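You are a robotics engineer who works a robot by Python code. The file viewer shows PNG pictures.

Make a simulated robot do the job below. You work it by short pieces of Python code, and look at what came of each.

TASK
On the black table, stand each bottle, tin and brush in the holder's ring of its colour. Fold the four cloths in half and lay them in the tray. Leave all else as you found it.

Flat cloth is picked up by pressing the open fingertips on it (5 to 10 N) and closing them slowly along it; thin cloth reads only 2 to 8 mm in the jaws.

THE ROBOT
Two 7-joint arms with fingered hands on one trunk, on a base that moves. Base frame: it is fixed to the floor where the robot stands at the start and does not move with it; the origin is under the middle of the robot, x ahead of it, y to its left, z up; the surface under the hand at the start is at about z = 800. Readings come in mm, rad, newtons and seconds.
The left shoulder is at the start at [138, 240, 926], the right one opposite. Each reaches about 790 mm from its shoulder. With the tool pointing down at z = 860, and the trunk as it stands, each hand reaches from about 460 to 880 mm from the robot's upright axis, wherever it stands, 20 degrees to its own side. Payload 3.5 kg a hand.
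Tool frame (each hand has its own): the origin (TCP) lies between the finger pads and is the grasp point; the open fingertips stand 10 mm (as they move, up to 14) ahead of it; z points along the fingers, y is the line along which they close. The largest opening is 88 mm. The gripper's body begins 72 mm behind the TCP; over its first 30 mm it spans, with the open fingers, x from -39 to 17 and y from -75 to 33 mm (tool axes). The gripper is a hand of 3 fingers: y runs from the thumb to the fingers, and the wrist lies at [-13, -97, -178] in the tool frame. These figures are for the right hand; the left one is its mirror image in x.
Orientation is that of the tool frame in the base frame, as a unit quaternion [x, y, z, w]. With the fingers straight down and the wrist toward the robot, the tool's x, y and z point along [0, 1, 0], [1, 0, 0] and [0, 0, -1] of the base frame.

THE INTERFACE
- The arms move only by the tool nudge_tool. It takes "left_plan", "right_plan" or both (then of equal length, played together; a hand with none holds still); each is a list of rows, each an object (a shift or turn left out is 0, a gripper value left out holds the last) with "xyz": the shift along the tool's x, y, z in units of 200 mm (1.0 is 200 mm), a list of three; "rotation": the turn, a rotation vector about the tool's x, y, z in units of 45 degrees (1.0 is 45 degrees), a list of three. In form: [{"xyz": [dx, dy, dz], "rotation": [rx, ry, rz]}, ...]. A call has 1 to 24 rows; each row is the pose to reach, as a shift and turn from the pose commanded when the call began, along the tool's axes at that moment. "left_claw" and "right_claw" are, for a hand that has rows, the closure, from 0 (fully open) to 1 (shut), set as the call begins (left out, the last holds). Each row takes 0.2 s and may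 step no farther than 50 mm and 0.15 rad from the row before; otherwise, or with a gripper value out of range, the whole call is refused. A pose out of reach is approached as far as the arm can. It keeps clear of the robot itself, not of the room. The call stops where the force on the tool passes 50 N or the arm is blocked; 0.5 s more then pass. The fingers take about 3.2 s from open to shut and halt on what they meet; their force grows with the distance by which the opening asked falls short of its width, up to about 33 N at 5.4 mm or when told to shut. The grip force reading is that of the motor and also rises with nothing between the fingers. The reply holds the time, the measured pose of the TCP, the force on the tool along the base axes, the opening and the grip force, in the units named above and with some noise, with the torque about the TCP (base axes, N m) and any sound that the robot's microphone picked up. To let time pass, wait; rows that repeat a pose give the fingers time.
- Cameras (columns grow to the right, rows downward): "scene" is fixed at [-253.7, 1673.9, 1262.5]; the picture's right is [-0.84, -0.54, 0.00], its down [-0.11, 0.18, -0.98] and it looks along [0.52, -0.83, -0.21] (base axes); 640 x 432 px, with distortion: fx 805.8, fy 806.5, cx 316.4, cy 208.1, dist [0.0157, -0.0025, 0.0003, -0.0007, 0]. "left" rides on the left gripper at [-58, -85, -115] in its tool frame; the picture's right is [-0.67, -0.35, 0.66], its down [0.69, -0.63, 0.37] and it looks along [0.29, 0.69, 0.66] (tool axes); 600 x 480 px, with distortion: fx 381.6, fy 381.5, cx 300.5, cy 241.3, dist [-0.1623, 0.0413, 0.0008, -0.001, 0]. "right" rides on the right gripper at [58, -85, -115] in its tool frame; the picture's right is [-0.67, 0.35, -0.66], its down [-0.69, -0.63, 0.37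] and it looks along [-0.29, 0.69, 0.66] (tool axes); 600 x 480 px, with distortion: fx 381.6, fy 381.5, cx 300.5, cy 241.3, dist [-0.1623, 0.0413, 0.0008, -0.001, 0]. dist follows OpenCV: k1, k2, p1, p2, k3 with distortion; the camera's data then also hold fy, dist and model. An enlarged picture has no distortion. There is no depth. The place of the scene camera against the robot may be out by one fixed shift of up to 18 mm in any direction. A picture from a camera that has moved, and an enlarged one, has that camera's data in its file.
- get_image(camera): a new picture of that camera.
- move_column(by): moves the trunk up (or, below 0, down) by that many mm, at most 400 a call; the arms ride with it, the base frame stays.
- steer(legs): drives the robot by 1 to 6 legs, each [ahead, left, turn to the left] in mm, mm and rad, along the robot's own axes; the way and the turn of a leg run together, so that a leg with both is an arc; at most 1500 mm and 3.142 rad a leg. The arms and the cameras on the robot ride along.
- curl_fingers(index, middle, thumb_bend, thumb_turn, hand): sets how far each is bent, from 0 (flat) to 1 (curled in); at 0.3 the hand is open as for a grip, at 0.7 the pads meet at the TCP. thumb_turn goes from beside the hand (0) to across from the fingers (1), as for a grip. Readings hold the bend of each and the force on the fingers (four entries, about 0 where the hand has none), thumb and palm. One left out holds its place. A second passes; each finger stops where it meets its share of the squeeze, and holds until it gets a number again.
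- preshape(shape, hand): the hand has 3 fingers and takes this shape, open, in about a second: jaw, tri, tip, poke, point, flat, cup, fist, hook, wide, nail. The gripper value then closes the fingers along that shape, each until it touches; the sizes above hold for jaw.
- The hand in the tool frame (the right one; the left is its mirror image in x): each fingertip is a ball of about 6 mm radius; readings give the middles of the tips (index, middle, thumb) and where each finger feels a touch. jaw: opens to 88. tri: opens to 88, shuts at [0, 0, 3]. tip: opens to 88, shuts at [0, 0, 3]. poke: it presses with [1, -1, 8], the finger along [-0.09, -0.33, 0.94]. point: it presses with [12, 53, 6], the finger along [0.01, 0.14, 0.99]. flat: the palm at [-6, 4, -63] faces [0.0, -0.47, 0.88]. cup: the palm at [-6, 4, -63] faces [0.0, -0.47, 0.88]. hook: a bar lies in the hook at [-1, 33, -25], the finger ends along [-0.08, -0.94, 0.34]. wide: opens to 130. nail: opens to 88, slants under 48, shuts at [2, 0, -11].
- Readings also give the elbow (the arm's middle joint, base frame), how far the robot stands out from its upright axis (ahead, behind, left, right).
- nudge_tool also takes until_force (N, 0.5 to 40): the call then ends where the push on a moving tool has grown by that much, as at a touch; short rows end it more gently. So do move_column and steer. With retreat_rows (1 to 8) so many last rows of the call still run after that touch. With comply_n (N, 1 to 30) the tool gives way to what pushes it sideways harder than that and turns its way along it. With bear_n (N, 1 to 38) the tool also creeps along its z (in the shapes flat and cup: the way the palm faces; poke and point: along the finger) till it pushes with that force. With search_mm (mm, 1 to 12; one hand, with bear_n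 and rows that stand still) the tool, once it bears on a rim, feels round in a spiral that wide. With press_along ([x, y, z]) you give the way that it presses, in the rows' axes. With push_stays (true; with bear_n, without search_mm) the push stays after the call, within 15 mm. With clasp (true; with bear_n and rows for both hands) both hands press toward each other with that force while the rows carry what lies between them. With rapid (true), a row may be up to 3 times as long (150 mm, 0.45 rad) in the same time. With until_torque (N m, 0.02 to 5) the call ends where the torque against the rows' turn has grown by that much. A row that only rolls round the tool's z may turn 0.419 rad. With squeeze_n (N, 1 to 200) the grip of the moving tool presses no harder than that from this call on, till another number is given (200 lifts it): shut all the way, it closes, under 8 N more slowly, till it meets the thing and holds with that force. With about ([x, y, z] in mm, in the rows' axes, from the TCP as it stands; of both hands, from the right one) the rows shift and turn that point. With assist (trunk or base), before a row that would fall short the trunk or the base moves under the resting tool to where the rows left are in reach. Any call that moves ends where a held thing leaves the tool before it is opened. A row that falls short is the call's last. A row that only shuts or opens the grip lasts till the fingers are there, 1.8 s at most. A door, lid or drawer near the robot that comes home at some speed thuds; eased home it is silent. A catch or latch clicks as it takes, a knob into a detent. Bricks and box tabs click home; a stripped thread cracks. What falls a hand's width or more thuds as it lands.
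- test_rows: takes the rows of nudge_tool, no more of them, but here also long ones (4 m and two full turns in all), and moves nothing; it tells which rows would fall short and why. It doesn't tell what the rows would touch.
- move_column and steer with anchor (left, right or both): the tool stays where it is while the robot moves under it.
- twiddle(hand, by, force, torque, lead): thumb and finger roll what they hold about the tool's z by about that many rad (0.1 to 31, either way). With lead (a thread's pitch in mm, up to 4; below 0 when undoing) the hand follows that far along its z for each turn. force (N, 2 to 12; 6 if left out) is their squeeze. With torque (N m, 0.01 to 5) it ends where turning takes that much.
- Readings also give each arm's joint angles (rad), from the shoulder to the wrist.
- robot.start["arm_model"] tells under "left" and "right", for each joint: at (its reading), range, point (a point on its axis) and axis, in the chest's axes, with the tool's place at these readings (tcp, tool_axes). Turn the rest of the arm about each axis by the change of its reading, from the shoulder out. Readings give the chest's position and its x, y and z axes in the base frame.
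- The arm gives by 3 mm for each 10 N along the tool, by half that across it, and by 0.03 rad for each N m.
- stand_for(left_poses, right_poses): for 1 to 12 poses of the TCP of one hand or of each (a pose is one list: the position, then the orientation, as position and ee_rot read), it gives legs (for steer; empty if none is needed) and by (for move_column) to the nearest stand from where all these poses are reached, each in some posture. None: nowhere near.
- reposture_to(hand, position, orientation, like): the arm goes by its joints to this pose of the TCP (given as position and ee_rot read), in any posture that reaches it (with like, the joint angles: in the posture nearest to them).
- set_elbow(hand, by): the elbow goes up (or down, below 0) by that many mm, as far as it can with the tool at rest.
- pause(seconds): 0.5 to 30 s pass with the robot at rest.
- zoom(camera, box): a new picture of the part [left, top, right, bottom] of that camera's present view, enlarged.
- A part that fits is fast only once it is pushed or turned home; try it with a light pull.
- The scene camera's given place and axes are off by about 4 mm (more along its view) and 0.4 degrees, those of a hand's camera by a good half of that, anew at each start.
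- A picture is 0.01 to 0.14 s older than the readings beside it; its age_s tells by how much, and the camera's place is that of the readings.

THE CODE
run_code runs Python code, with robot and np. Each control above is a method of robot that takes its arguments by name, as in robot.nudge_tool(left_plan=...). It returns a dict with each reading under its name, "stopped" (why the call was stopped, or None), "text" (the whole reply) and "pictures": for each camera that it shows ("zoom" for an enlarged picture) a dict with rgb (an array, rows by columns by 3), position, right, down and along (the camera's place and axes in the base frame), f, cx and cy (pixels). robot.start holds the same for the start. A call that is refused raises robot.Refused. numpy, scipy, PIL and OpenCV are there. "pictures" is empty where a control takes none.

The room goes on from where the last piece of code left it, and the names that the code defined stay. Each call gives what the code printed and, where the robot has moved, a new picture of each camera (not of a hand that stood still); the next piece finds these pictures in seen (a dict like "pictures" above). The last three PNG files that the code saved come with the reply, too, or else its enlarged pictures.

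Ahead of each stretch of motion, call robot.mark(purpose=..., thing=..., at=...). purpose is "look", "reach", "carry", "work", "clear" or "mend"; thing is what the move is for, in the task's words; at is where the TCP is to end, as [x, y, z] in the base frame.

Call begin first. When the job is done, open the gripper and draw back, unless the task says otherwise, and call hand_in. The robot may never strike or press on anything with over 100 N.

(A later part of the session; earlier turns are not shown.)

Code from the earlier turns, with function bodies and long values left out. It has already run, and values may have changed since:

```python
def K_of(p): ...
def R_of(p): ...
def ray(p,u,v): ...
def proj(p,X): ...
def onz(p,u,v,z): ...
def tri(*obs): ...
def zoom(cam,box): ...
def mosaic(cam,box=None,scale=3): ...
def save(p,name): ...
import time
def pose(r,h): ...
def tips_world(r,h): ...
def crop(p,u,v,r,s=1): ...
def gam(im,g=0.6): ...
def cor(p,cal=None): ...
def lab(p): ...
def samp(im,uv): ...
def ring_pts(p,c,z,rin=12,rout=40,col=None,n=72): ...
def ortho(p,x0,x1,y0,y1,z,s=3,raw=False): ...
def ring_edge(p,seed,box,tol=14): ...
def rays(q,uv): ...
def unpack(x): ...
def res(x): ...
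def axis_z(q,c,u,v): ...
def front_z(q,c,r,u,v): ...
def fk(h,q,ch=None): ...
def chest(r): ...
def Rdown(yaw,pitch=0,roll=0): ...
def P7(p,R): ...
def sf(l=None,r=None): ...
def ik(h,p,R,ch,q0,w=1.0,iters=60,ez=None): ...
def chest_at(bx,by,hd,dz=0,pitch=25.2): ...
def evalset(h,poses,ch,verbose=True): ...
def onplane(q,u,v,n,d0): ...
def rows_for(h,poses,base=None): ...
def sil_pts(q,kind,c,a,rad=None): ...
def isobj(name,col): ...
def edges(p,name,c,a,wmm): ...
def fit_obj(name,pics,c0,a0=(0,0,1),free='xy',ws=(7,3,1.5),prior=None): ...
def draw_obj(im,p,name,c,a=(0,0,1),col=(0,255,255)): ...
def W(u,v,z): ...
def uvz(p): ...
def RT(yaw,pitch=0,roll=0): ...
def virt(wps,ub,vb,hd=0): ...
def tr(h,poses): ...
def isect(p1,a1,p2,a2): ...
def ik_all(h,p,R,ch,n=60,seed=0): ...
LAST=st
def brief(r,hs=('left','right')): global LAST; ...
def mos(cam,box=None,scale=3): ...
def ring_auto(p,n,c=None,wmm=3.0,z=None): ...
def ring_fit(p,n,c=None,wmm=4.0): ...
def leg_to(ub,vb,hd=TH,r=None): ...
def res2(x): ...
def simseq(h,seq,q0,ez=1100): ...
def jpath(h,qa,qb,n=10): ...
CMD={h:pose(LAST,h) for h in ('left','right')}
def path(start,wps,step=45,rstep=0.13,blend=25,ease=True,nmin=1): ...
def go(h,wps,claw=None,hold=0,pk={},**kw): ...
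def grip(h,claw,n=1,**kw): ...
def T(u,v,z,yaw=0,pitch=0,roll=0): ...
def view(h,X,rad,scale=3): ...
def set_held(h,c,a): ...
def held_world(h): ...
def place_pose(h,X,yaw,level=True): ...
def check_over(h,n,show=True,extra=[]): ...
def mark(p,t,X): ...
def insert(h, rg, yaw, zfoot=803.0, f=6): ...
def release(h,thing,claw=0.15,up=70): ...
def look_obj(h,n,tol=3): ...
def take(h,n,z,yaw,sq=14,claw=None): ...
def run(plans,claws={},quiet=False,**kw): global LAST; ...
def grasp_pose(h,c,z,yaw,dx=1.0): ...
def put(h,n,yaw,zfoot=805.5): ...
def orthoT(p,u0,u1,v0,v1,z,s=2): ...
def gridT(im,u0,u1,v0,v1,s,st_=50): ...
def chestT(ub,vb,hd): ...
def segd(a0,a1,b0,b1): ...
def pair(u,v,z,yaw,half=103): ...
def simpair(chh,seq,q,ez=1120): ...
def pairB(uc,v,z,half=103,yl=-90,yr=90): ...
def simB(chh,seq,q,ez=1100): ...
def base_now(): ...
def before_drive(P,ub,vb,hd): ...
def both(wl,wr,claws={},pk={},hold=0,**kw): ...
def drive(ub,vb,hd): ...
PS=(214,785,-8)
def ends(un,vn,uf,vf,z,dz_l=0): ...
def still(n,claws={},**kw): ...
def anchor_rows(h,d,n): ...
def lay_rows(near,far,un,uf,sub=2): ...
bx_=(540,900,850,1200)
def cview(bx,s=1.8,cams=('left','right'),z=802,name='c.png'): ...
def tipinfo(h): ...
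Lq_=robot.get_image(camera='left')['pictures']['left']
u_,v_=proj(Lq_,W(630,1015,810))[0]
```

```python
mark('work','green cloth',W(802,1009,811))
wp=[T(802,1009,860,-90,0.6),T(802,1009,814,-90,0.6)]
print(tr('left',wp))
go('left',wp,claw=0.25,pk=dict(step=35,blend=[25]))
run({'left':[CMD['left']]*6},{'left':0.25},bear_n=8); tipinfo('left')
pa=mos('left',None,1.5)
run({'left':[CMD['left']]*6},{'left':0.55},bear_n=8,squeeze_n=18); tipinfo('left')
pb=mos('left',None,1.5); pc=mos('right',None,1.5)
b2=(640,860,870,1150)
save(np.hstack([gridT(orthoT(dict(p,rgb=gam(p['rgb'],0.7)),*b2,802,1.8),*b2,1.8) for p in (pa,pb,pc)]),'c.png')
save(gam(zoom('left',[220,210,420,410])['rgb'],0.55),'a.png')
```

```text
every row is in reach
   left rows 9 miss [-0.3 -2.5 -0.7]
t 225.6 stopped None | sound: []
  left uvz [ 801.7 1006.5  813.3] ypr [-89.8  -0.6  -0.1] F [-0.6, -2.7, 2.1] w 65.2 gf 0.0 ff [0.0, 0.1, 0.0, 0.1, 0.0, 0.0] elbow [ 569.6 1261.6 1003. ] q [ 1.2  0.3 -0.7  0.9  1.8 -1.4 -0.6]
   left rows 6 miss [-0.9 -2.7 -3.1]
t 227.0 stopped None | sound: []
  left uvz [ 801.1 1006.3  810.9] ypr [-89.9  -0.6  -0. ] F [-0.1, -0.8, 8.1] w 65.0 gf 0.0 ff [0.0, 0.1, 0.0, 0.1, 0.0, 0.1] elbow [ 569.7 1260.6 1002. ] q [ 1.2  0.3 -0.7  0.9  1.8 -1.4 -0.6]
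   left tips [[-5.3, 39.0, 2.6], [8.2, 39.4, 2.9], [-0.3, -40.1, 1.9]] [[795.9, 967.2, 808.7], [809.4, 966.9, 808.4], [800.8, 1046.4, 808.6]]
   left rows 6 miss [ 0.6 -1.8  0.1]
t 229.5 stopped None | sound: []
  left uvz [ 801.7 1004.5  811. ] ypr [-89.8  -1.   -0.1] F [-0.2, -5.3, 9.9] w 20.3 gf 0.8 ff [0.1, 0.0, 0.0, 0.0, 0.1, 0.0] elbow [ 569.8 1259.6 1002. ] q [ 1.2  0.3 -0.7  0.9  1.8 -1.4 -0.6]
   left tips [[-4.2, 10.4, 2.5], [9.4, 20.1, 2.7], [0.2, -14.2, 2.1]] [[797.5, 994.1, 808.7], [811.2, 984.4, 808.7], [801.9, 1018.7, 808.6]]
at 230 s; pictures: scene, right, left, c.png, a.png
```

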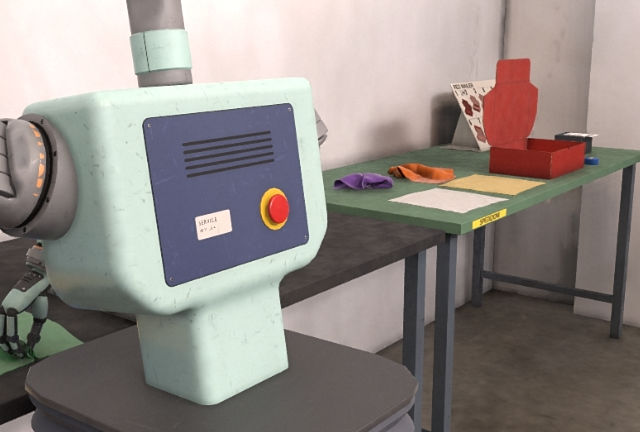

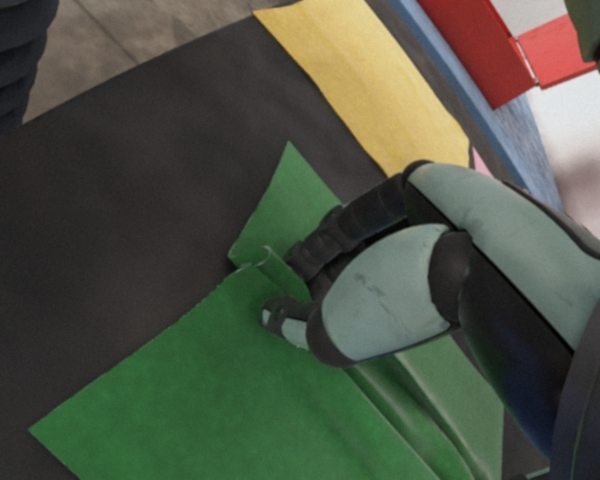

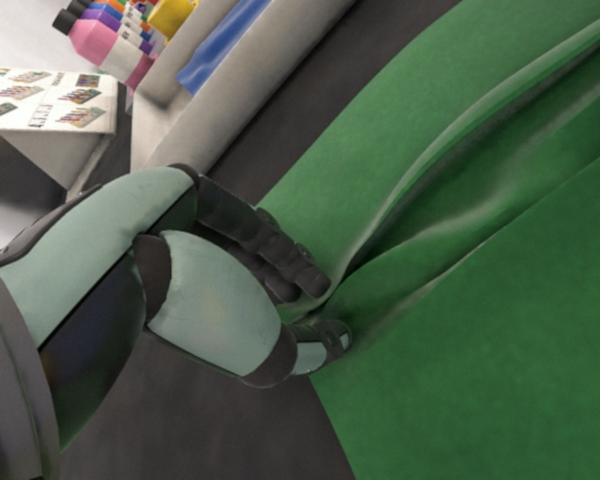

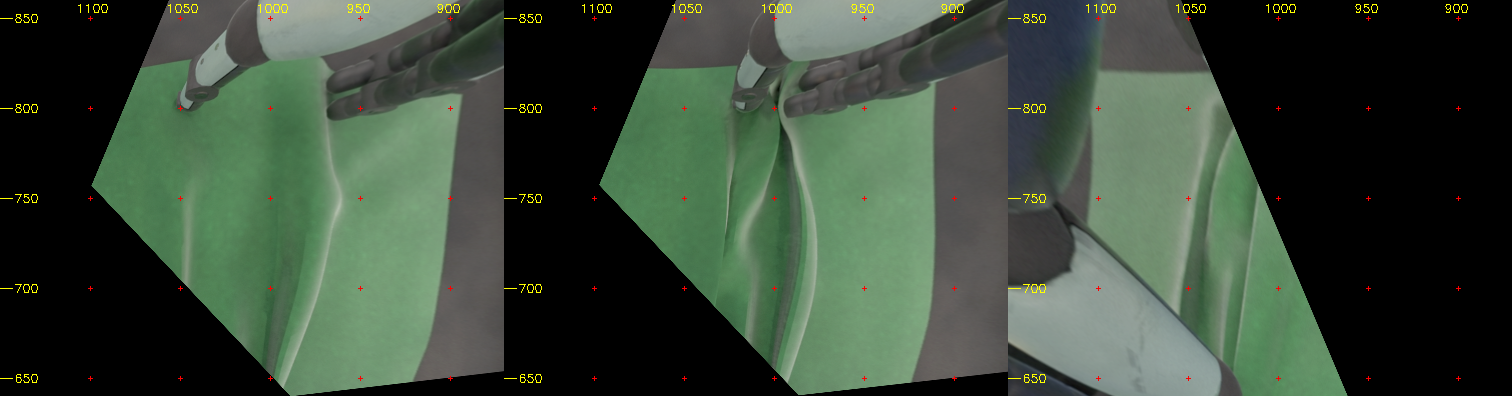

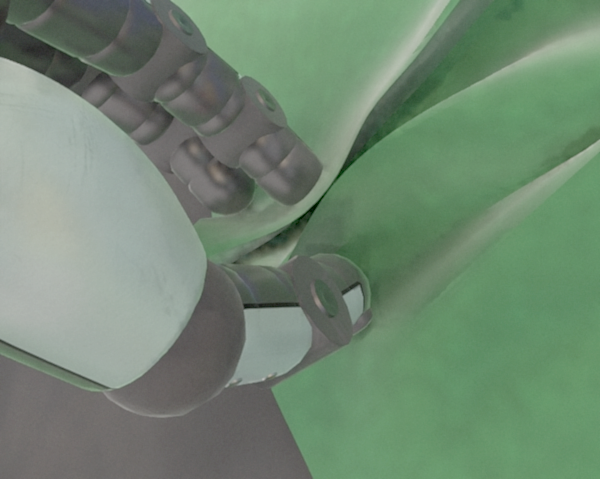

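```python
run({'left':[CMD['left']]*5},{'left':0.93},bear_n=7,squeeze_n=14); tipinfo('left')
save(gam(zoom('left',[220,210,420,410])['rgb'],0.55),'a.png')
pl,Rl=CMD['left']; pr,Rr=CMD['right']
run({'left':[(pl+[0,0,z],Rl) for z in (3,8,16,28,42)],'right':[(pr+[0,0,z],Rr) for z in (3,8,16,28,42)]},{'left':1,'right':1},squeeze_n=13)
tipinfo('left');tipinfo('right')
```

```text
left rows 5 miss [-0.4  0.8  0.8]
t 231.2 stopped None | sound: []
  left uvz [ 801.3 1005.3  811.8] ypr [-89.8  -0.8  -0. ] F [-0.4, -4.2, 7.5] w 9.1 gf 13.8 ff [0.1, 0.0, 0.1, 0.0, 0.0, 0.0] elbow [ 569.7 1260.6 1002. ] q [ 1.2  0.3 -0.7  0.9  1.8 -1.4 -0.6]
   left tips [[-4.9, 6.4, 2.9], [8.6, 9.6, 1.2], [-0.9, -7.1, 0.2]] [[796.5, 998.8, 809.0], [810.0, 995.7, 810.7], [800.4, 1012.4, 811.5]]
   left rows 5 miss [ 0.6  0.4 -2.7]
   right rows 5 miss [ 0.4 -1.  -2.3]
t 233.7 stopped None | sound: []
  left uvz [ 801.9 1005.7  851.1] ypr [-89.8  -0.6  -0.1] F [-0.4, -2.2, -0.3] w 3.4 gf 13.3 ff [0.0, 0.0, 0.1, 0.0, 0.1, 0.0] elbow [ 575.8 1270.2 1016. ] q [ 1.2  0.3 -0.7  1.   1.8 -1.5 -0.5]
  right uvz [ 608.3 1020.5  848.9] ypr [90.2  0.2 -0.2] F [1.1, 0.9, -0.3] w 5.1 gf 13.1 ff [0.0, 0.0, 0.0, 0.0, 0.0, 0.0] elbow [ 562.6  647.  1081. ] q [ 1.3  0.8 -1.4  2.   1.6 -0.9  0.1]
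   left tips [[-5.6, 5.5, 3.4], [9.1, 7.1, 3.2], [0.1, -7.3, 2.2]] [[796.3, 1000.1, 847.8], [811.0, 998.6, 848.0], [802.0, 1012.9, 848.8]]
   right tips [[7.0, 9.0, 3.1], [-8.9, 9.1, 3.2], [0.8, -4.5, 1.6]] [[601.3, 1029.5, 845.7], [617.2, 1029.7, 845.7], [607.5, 1016.0, 847.3]]
at 234 s; pictures: scene, right, left, a.png
```

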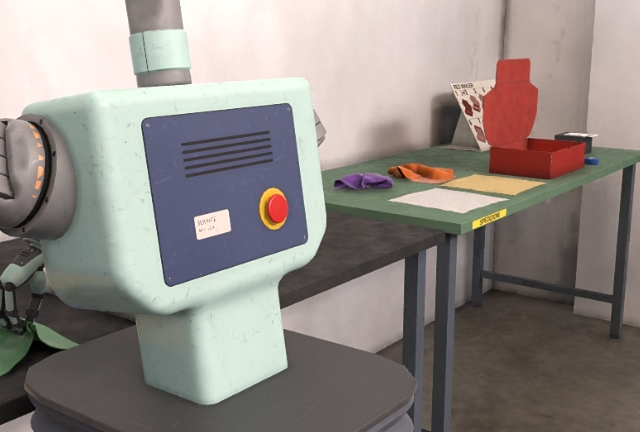

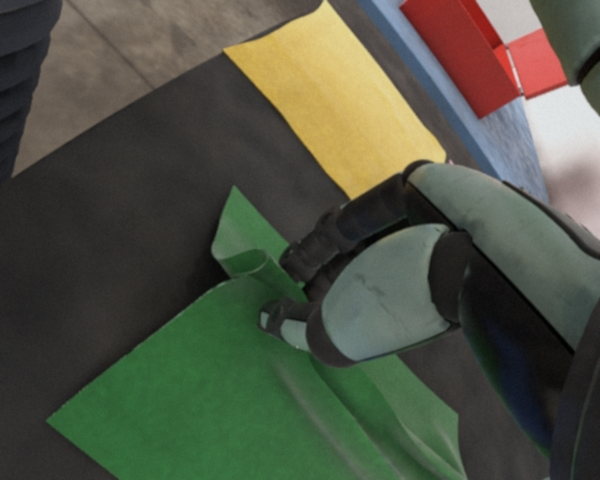

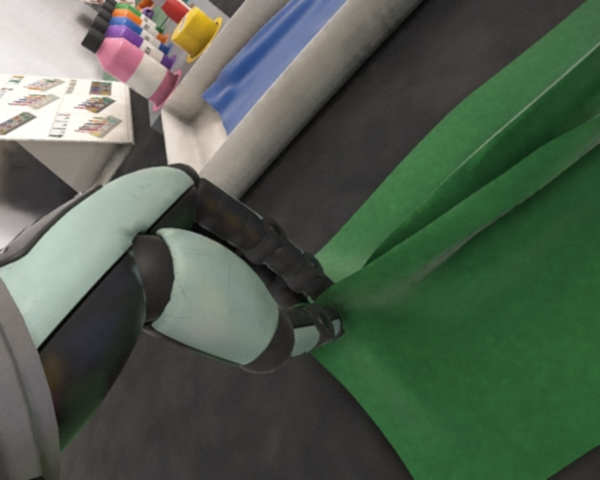

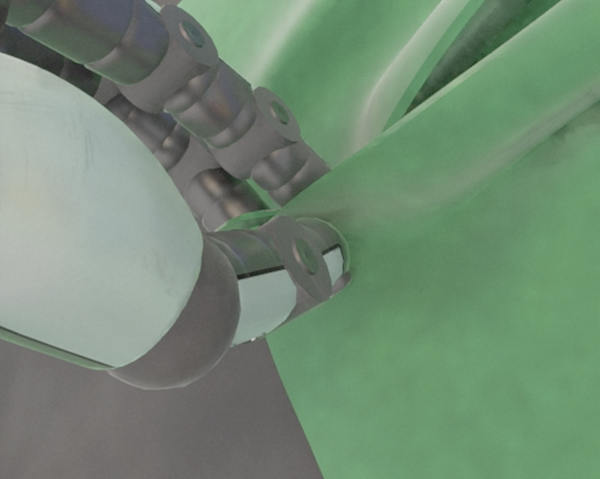

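```python
tl=before_drive(T(797,835,978,-90),*PS); trr=before_drive(T(602,835,977,90),*PS); print(uvz(tl[0]),uvz(trr[0]))
pl,Rl=CMD['left']; pr,Rr=CMD['right']
both([(np.r_[pl[:2],935],Rl),tl],[(np.r_[pr[:2],935],Rr),trr],pk=dict(step=25,blend=[30]))
tipinfo('left');tipinfo('right')
save(gam(zoom('scene',[0,220,120,360])['rgb'],0.7),'b.png')
```

```text
[ 795.3 1152.   978. ] [ 602.3 1124.5  977. ]
   left rows 11 miss [ 1.4  0.2 -1.7]
   right rows 11 miss [ 0.5 -0.4 -2.6]
t 236.9 stopped None | sound: []
  left uvz [ 796.8 1152.2  976.3] ypr [-82.5   0.4  -0.3] F [0.2, -1.6, 1.2] w 3.2 gf 12.6 ff [0.1, 0.1, 0.0, 0.0, 0.0, 0.1] elbow [ 562.7 1393.6 1067. ] q [ 1.2  0.8 -0.6  1.4  2.1 -1.8 -0.2]
  right uvz [ 602.8 1124.1  974.4] ypr [98.2  0.1  0.2] F [0.7, 1.3, 0.1] w 5.1 gf 13.2 ff [0.1, 0.0, 0.0, 0.1, 0.1, 0.1] elbow [ 602.3  743.3 1156. ] q [ 1.7  0.6 -1.3  1.8  2.  -1.1  0.1]
   left tips [[-5.6, 5.5, 3.4], [9.1, 7.1, 3.2], [0.1, -7.3, 2.2]] [[791.9, 1146.0, 972.9], [806.7, 1146.3, 973.0], [795.9, 1159.4, 974.1]]
   right tips [[7.0, 9.0, 3.1], [-8.9, 9.1, 3.2], [0.8, -4.5, 1.6]] [[594.6, 1132.0, 971.3], [610.3, 1134.4, 971.1], [602.6, 1119.5, 972.8]]
at 237 s; pictures: scene, right, left, b.png
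```

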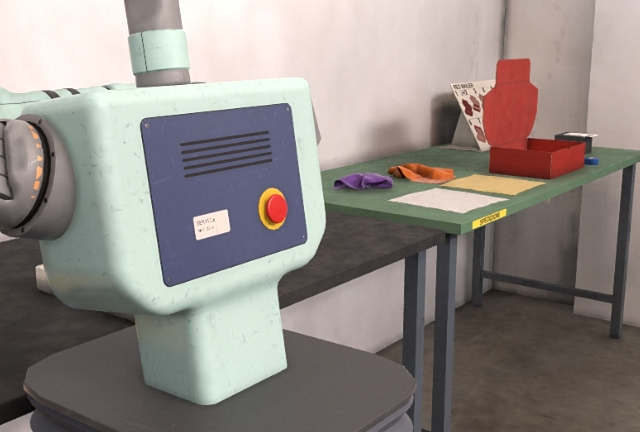

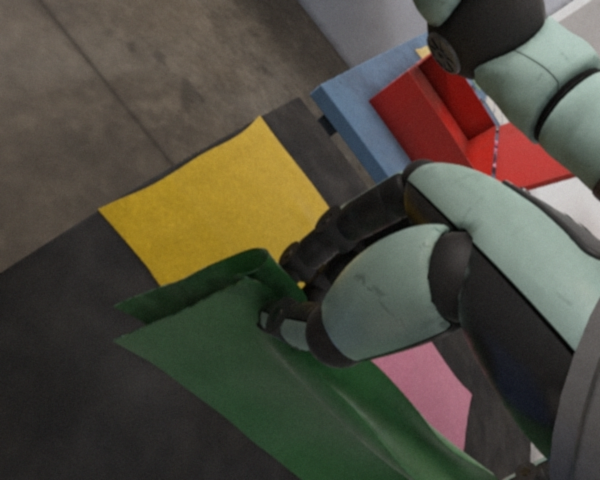

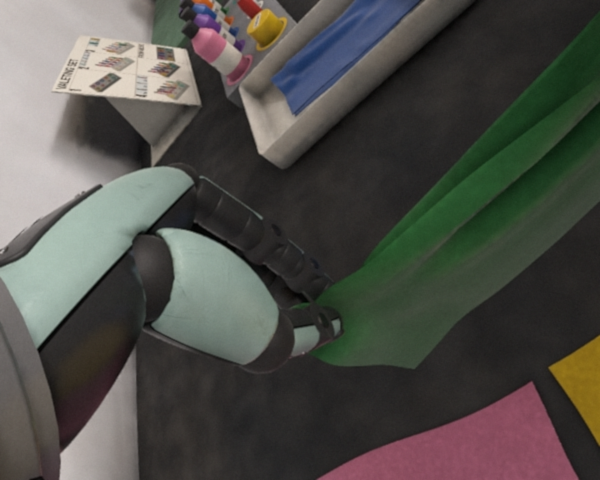

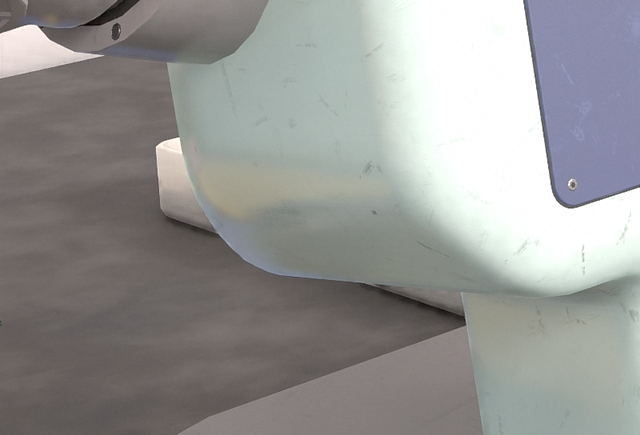

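```python
mark('carry','green cloth',W(797,712,829))
drive(*PS)
time.sleep(1.5)
Sa=mos('scene',[10,160,220,335],5); save(gam(Sa['rgb'],0.8),'a.png')
Lc=robot.get_image(camera='left')['pictures']['left'];Lc['cam']='left'; Rc=robot.get_image(camera='right')['pictures']['right'];Rc['cam']='right'
save(np.hstack([gam(Lc['rgb'],0.7),gam(Rc['rgb'],0.7)]),'b.png')
```

```text
t 238.9 stopped None | sound: []
  left uvz [796.4 838.5 975.6] ypr [-90.    0.1  -0.1] F [-0.5, -2.8, 1.5] w 3.2 gf 13.1 ff [0.0, 0.1, 0.0, 0.1, 0.0, 0.1] elbow [ 598.7 1108.7 1066. ] q [ 1.2  0.8 -0.6  1.4  2.1 -1.7 -0.2]
  right uvz [600.7 838.1 974.5] ypr [90.1  0.3  0.2] F [0.0, -1.6, 0.4] w 5.1 gf 13.8 ff [0.0, 0.1, 0.0, 0.1, 0.0, 0.0] elbow [ 545.9  458.5 1156. ] q [ 1.7  0.6 -1.3  1.8  2.  -1.1  0.1]
base [212.7 790.8   0. ] -8.265578642165922
at 240 s; pictures: scene, right, left, a.png, b.png
```

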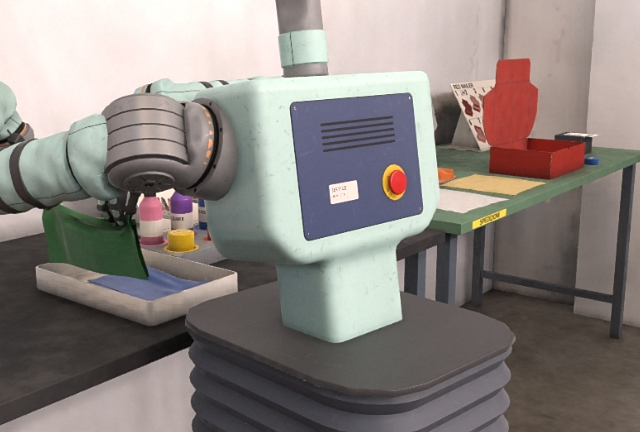

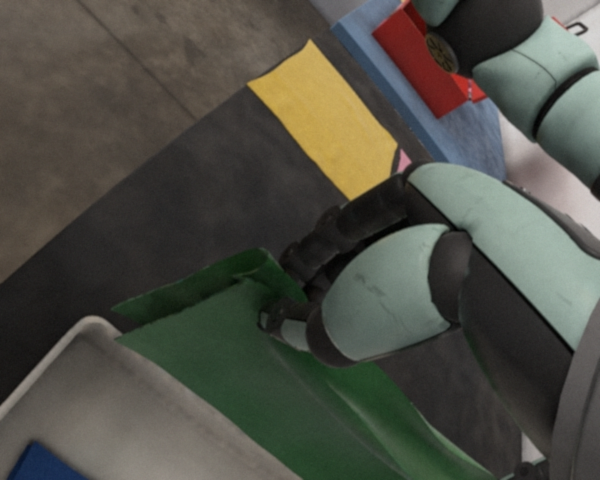

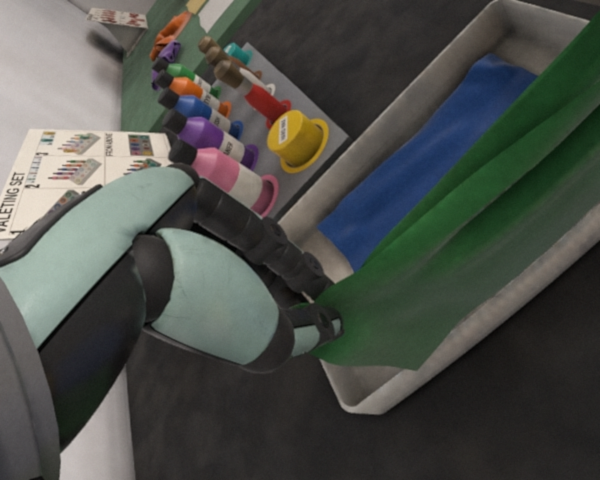

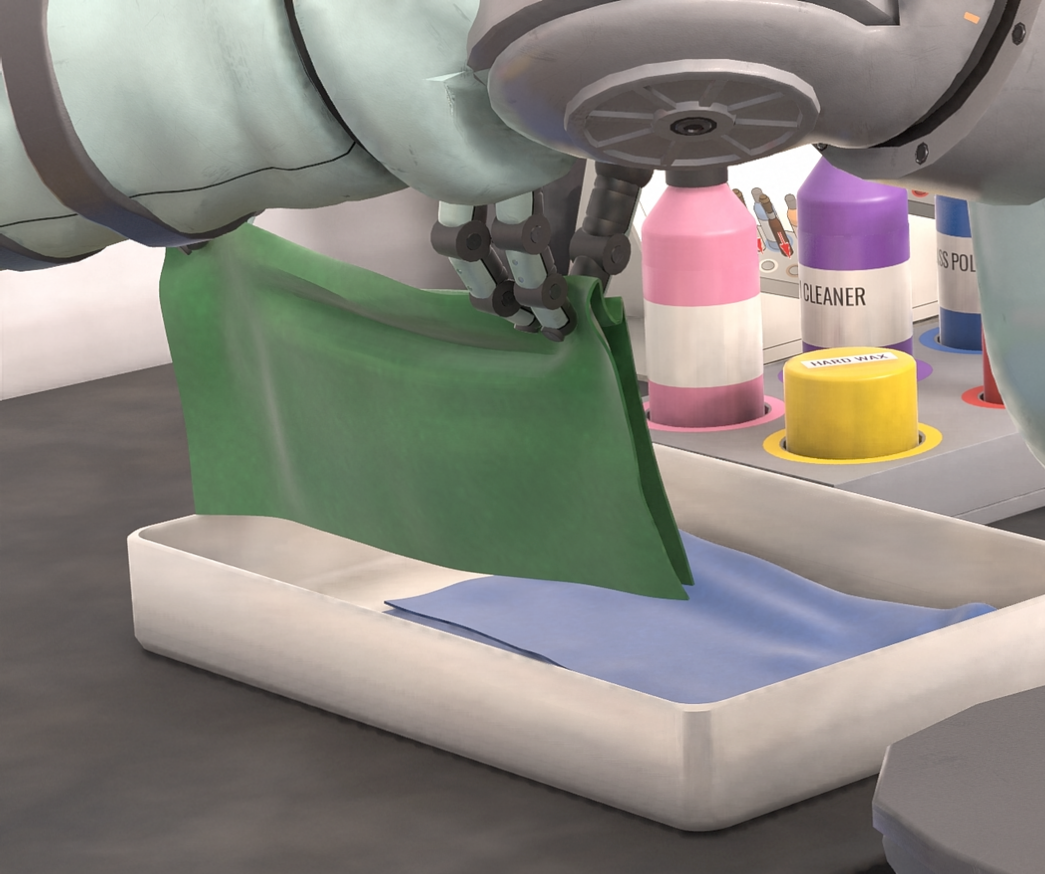

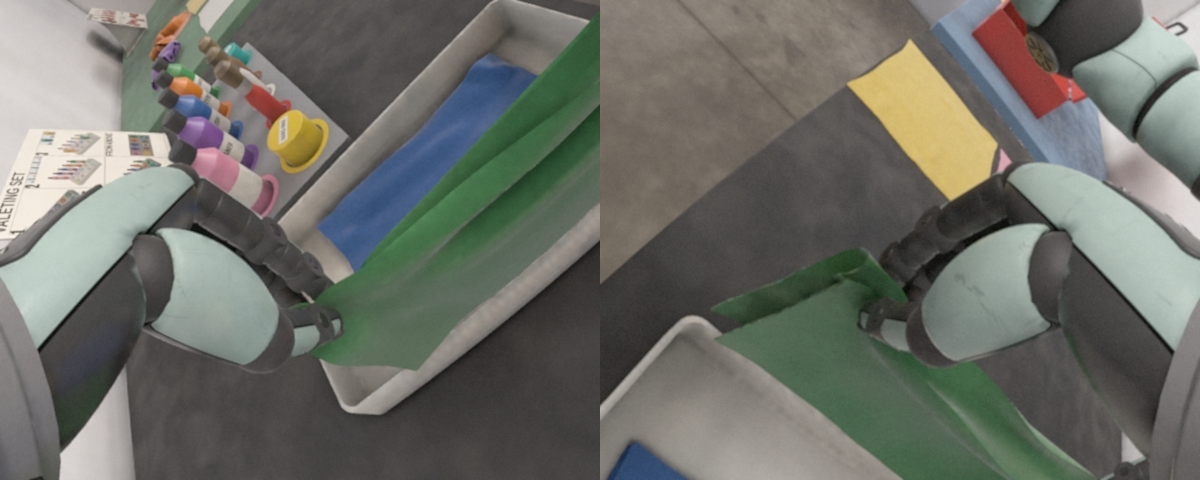

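```python
Sq_=cor(Sa)
for nm,s_,c,uv in [('far-left',(197,513),Lc,(416,369)),('near-left',(688,599),Rc,(112,309)),('near-right',(693,583),Rc,(117,340))]:
    X,e=tri((Sq_,*s_),(cor(c),*uv)); print(nm,uvz(X),e)
```

```text
far-left [809.2 840.7 868.3] [0.1, 0.1]
near-left [557.4 827.6 881. ] [0.4, 0.4]
near-right [569.3 816.  881.5] [1.0, 1.0]
at 240 s; pictures: none, as the robot has not moved
```

```python
def lay_rows(near,far,un,uf,sub=2):
    n0=uvz(CMD['right'][0]); f0=uvz(CMD['left'][0]); N=np.array([n0[1:]]+list(near),float); F=np.array([f0[1:]]+list(far),float)
    t=np.arange(1,sub*len(near)+1)/sub; k=np.arange(len(N)); a=[];b=[]; c0=(n0[0]+f0[0])/2
    for x in t:
        n=np.array([np.interp(x,k,N[:,i]) for i in (0,1)]); f=np.array([np.interp(x,k,F[:,i]) for i in (0,1)])
        du=np.sqrt((uf-un)**2-((n-f)**2).sum()); c=c0+((uf+un)/2-c0)*min(1,x)
        a.append(T(c+du/2,f[0],f[1],-90)); b.append(T(c-du/2,n[0],n[1],90))
    return a,b
def lay(near,far,un,uf,sub=2):
    a,b=lay_rows(near,far,un,uf,sub)
    t_=robot.test_rows(left_plan=rows_for('left',a),right_plan=rows_for('right',b))['text'].split('\n')[0]; print(t_); assert 'every row' in t_
    run({'left':a,'right':b})
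TB=(540,880,620,840)
lay([(826,948),(822,912),(812,896),(790,885),(765,868),(738,848),(710,829)],[(817,955),(813,920),(800,906),(780,893),(757,874),(732,852),(705,831)],613,808)
cview(TB,2.4,z=809); save(gam(zoom('scene',[55,240,215,345])['rgb'],0.8),'a.png')
```

```text
every row is in reach
   left rows 14 miss [ 0.  -2.5  0. ]
   right rows 14 miss [-0.2 -2.5  0.1]
t 244.2 stopped None | sound: []
  left uvz [808.  702.5 831. ] ypr [-90.1   0.3  -0.1] F [-0.8, -1.0, 0.9] w 3.2 gf 13.3 ff [0.1, 0.0, 0.0, 0.1, 0.0, 0.0] elbow [ 594.1  980.7 1014. ] q [ 1.2  0.3 -0.7  0.9  1.8 -1.4 -0.5]
  right uvz [612.9 707.5 829.1] ypr [90.1 -0.2 -0.1] F [0.0, 2.7, 0.8] w 5.1 gf 13.2 ff [0.1, 0.1, 0.1, 0.1, 0.0, 0.0] elbow [ 483.8  363.9 1063. ] q [ 1.2  0.8 -1.3  1.9  1.8 -1.  -0.3]
at 244 s; pictures: scene, right, left, c.png, a.png
```

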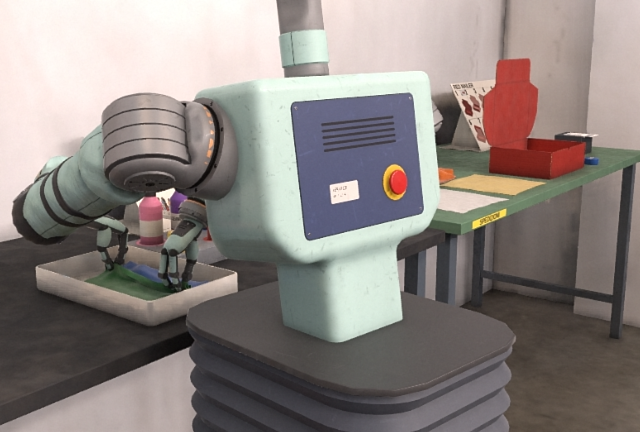

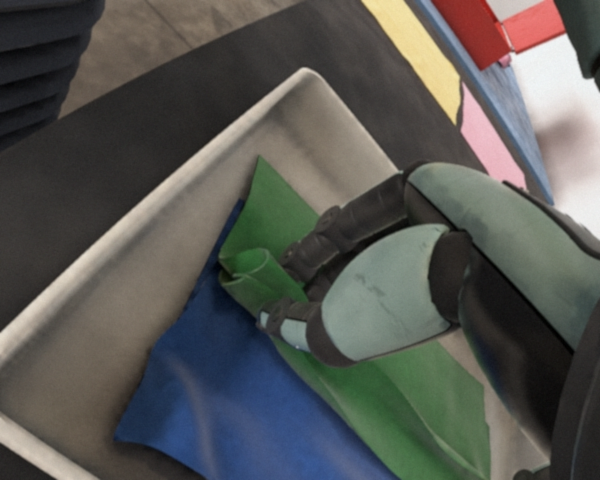

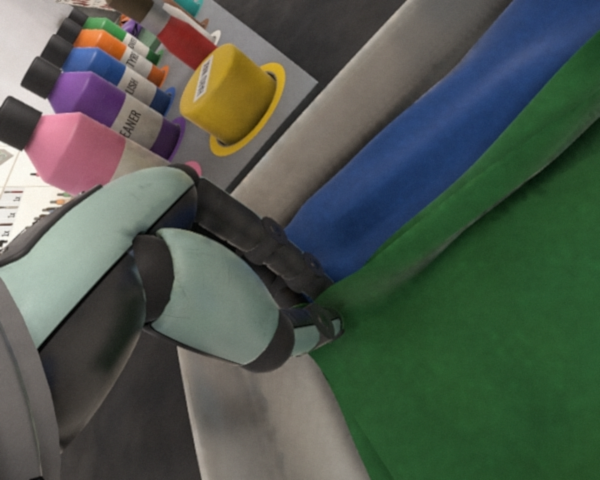

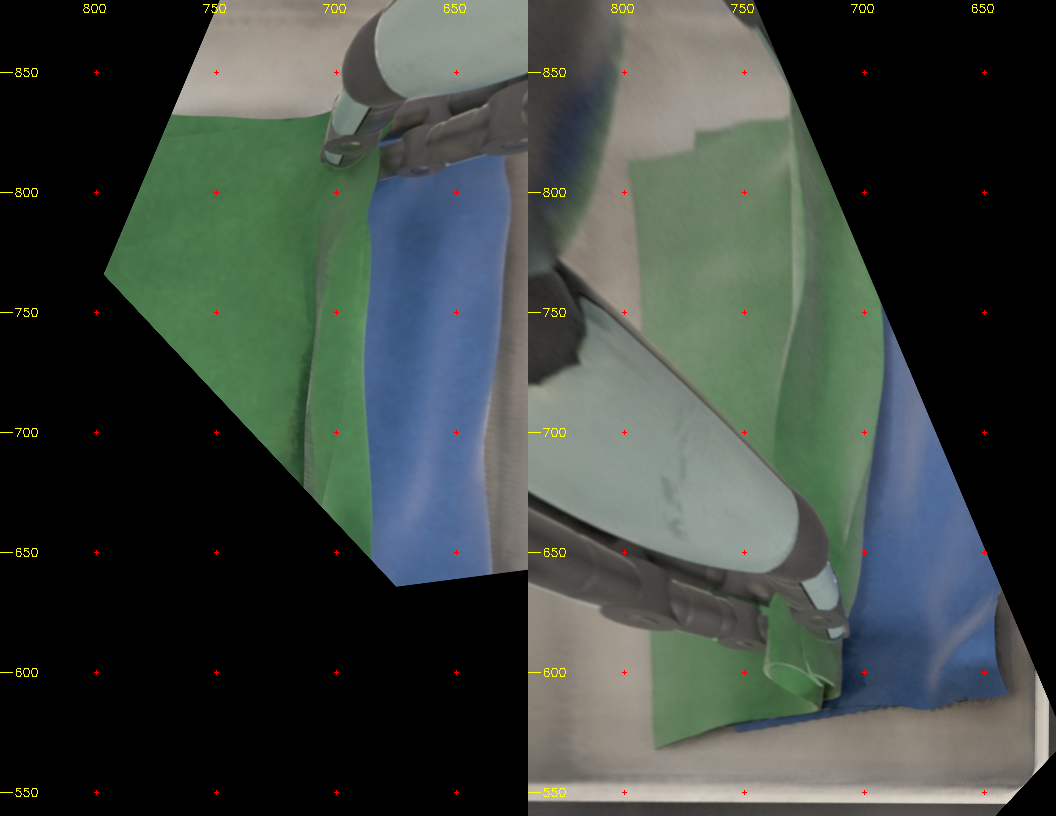

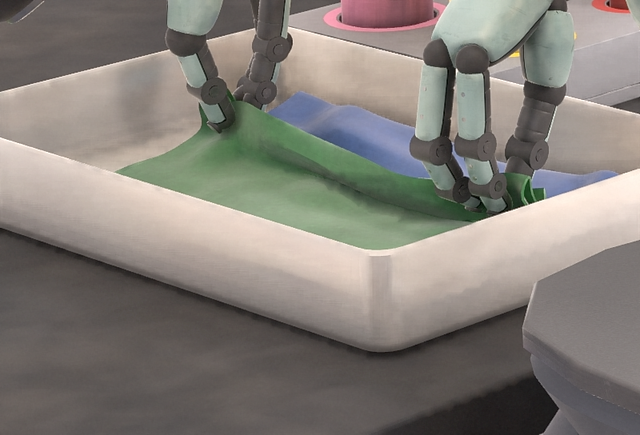

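```python
def sweep_release(ul,vl,zl,ur,vr,zr,dl=24,dr=34):
    L=[T(ul,vl-dl*f,zl+dz,-90) for f,dz in [(0,0),(0.15,0),(0.45,0),(0.75,0),(1,1),(1.1,8),(1.25,24),(1.2,48),(0.6,75)]]
    R_=[T(ur,vr-dr*f,zr+dz,90) for f,dz in [(0,0),(0.15,0),(0.45,0),(0.75,0),(1,1),(1.1,8),(1.2,24),(1.15,48),(0.6,75)]]
    run({'left':L,'right':R_},{'left':0.75,'right':0.72})
mark('clear','green cloth',W(808,690,906))
sweep_release(808,705,831,613,710,829)
time.sleep(1)
cview(TB,2.4,z=811); save(gam(zoom('scene',[55,240,215,345])['rgb'],0.8),'a.png')
```

```text
left rows 9 miss [ 0.3 -2.   0.5]
   right rows 9 miss [-0.5 -2.9 -0.2]
t 247.9 stopped None | sound: []
  left uvz [808.3 688.6 906.5] ypr [-90.1   0.3   0. ] F [-0.1, -1.9, 1.2] w 21.9 gf 0.1 ff [0.0, 0.0, 0.0, 0.0, 0.0, 0.0] elbow [ 607.5  977.9 1047. ] q [ 1.3  0.3 -0.7  1.   1.8 -1.5 -0.3]
  right uvz [612.5 686.7 903.8] ypr [90.1 -0.2 -0.1] F [1.3, 0.8, 0.9] w 27.0 gf 0.0 ff [0.0, 0.0, 0.0, 0.1, 0.0, 0.1] elbow [ 477.9  342.3 1110. ] q [ 1.4  1.  -1.2  2.   2.  -1.1 -0.3]
at 248 s; pictures: scene, right, left, c.png, a.png
```

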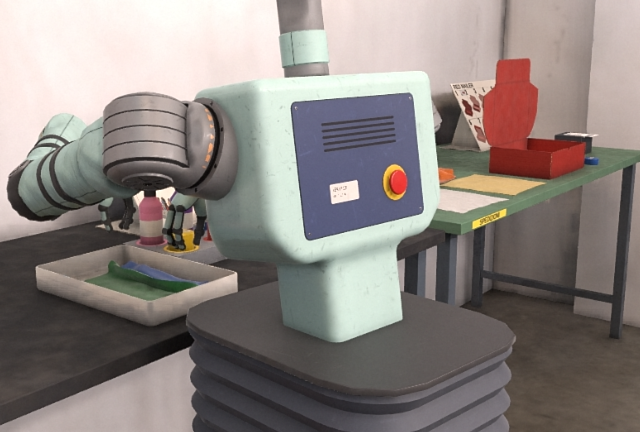

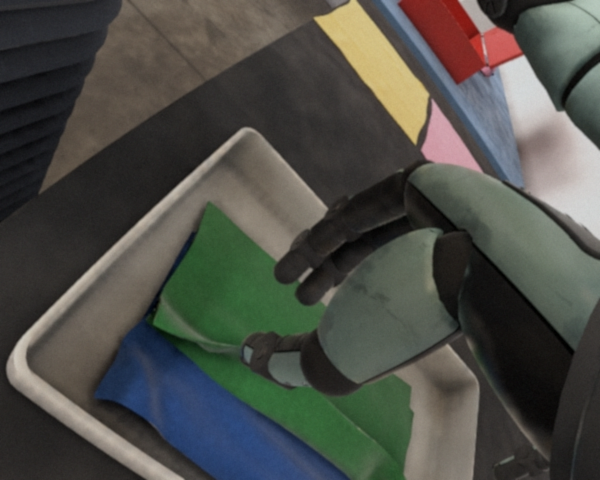

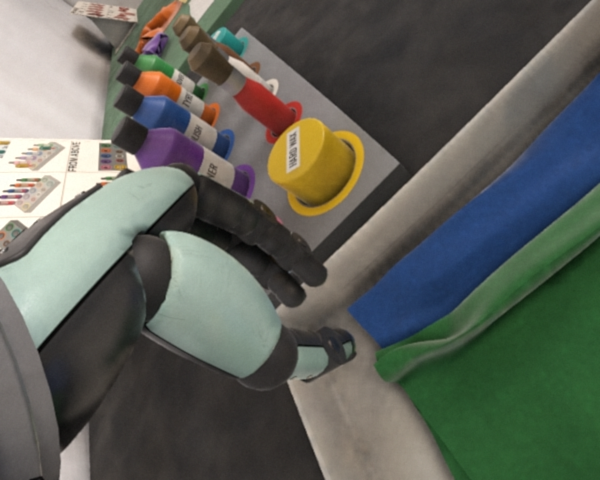

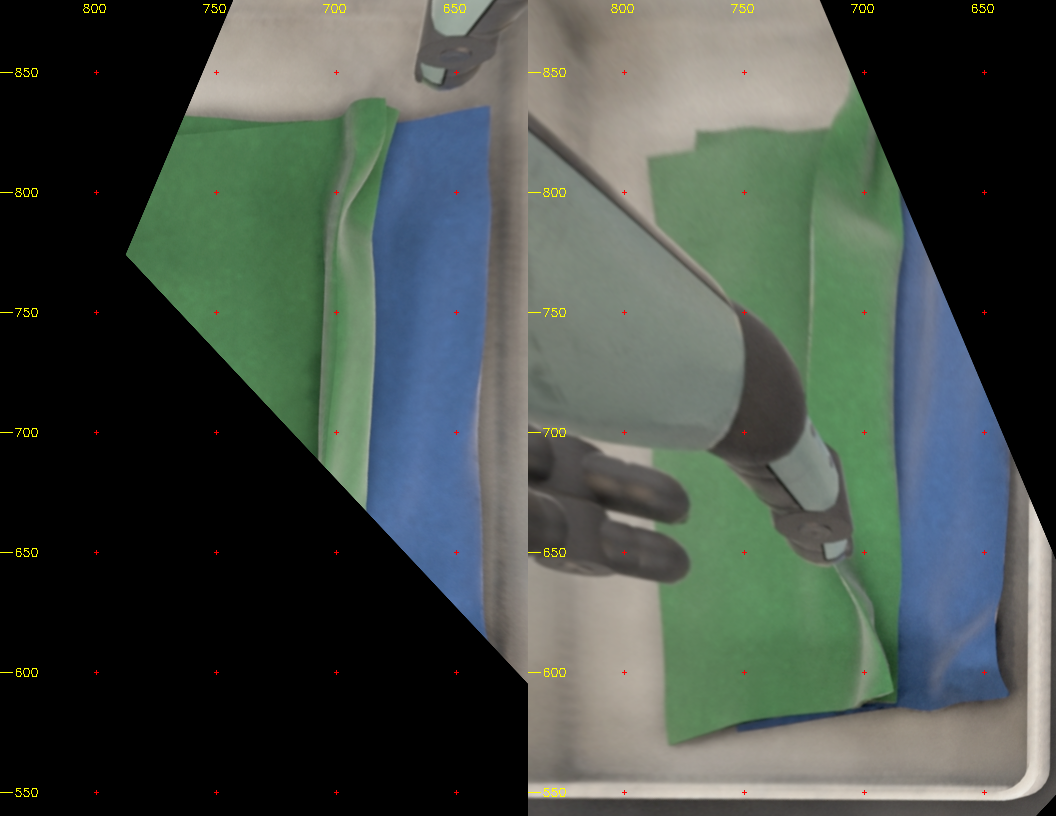

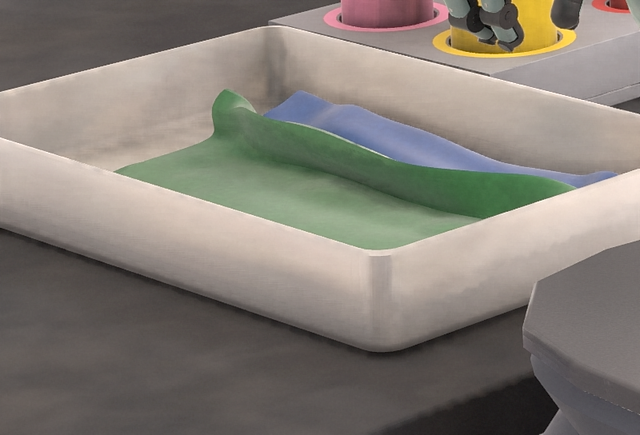

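```python
Rz=mos('right',[90,190,430,480],3); save(gam(Rz['rgb'],0.6),'a.png')
Lz=mos('left',[350,180,600,480],3); save(gam(Lz['rgb'],0.55),'b.png')
Sz=mos('scene',[85,250,205,310],6); save(gam(Sz['rgb'],0.7),'c.png')
```

```text
at 248 s; pictures: a.png, b.png, c.png
```

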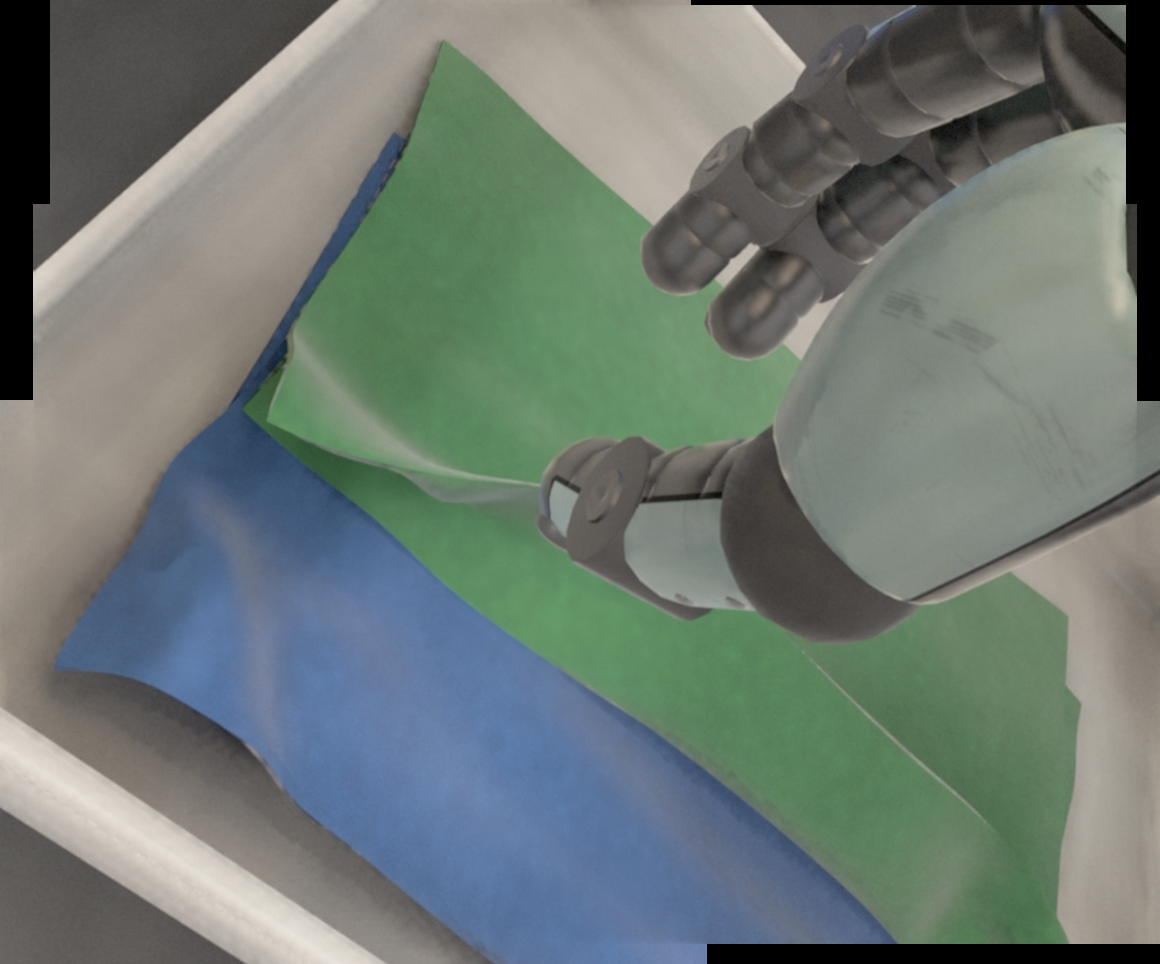

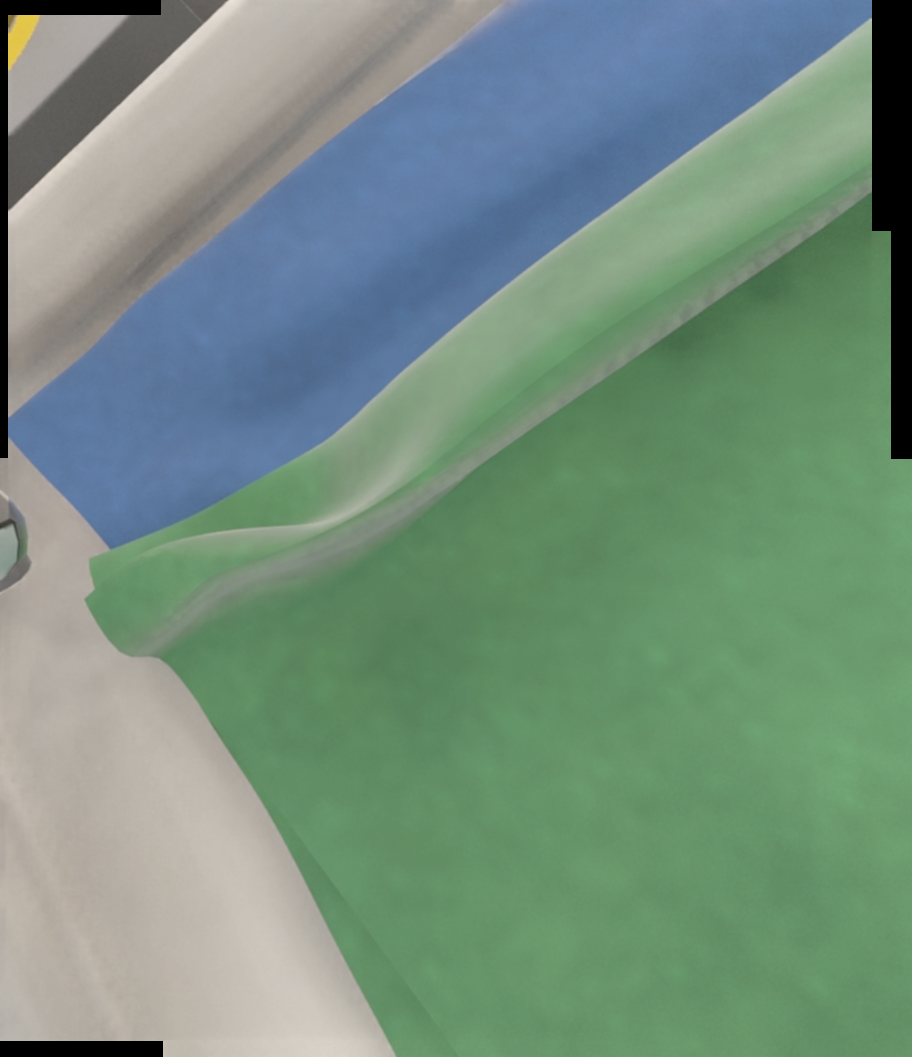

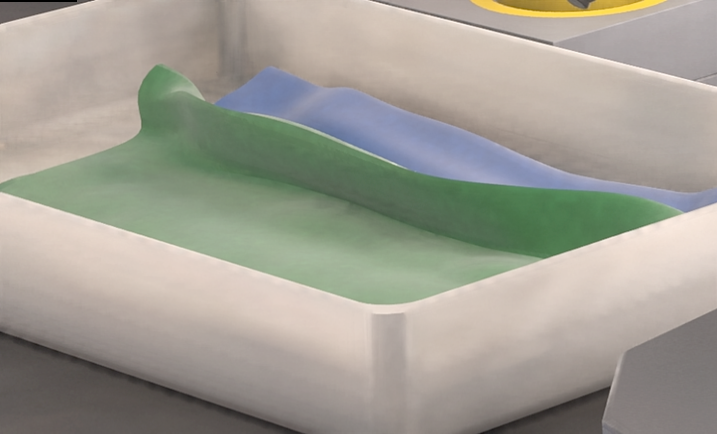

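```python
def tip_pose(h,which,u,v,z,yaw,pitch):
    R=RT(yaw,pitch); t=np.array(LAST[h+'_fingertips']); t=t[2] if which=='thumb' else t[:2].mean(0)
    return W(u,v,z)-R@t,R
def stroke(ul,ur,v0l,v0r,v1l,v1r,z):
    fl=lambda v,z_: tip_pose('left','fingers',ul,v,z_,-90,-13); fr=lambda v,z_: tip_pose('right','thumb',ur,v,z_,90,13)
    both([fl(v0l+2,z+30),fl(v0l,z+8)],[fr(v0r+2,z+30),fr(v0r,z+8)],pk=dict(step=25,blend=[12]),quiet=True)
    fs=[(0.03,3),(0.1,0),(0.3,0),(0.5,0),(0.7,0),(0.9,0),(1,0)]
    run({'left':[fl(v0l+(v1l-v0l)*f,z+dz) for f,dz in fs],'right':[fr(v0r+(v1r-v0r)*f,z+dz) for f,dz in fs]})
    tipinfo('left');tipinfo('right')
mark('work','green cloth',W(778,680,824))
stroke(778,668,701,701,665,665,816)
save(gam(zoom('scene',[55,240,215,345])['rgb'],0.8),'b.png')
mark('clear','green cloth',W(800,700,905))
both([(CMD['left'][0]+[0,0,30],CMD['left'][1]),T(790,730,910,-90)],[(CMD['right'][0]+[0,0,30],CMD['right'][1]),T(625,700,910,90)],pk=dict(step=30,blend=[15]),quiet=True)
time.sleep(1)
cview(TB,2.4,z=812); save(gam(zoom('scene',[55,240,215,345])['rgb'],0.8),'a.png')
```

```text
left rows 7 miss [-0.3 -2.9 -0.8]
   right rows 7 miss [-0.4 -2.7 -0.1]
t 252.1 stopped None | sound: []
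  left uvz [775.7 677.7 821.9] ypr [-89.8  13.3   1.4] F [0.2, -0.5, 2.9] w 23.0 gf 0.0 ff [0.0, 0.1, 0.0, 0.1, 0.0, 0.0] elbow [ 592.4  947.3 1025. ] q [ 1.3  0.2 -0.8  0.9  1.6 -1.5 -0.2]
  right uvz [668.1 680.6 822.2] ypr [ 90.2 -13.2  -1.2] F [0.3, 1.7, 0.6] w 27.0 gf 0.1 ff [0.0, 0.0, 0.1, 0.0, 0.0, 0.0] elbow [ 463.   360.9 1023. ] q [ 1.1  0.8 -1.1  1.6  2.2 -1.  -0.8]
   left tips [[-5.1, 15.8, 3.0], [9.2, 16.6, 3.1], [-0.5, -17.7, 2.1]] [[770.6, 663.0, 815.3], [784.9, 662.3, 815.1], [775.1, 695.4, 823.9]]
   right tips [[4.9, 18.1, 2.5], [-8.9, 17.7, 2.8], [0.5, -19.3, 2.0]] [[663.2, 698.8, 823.9], [677.0, 698.5, 823.5], [667.6, 662.3, 815.8]]
at 254 s; pictures: scene, right, left, b.png, c.png, a.png
```

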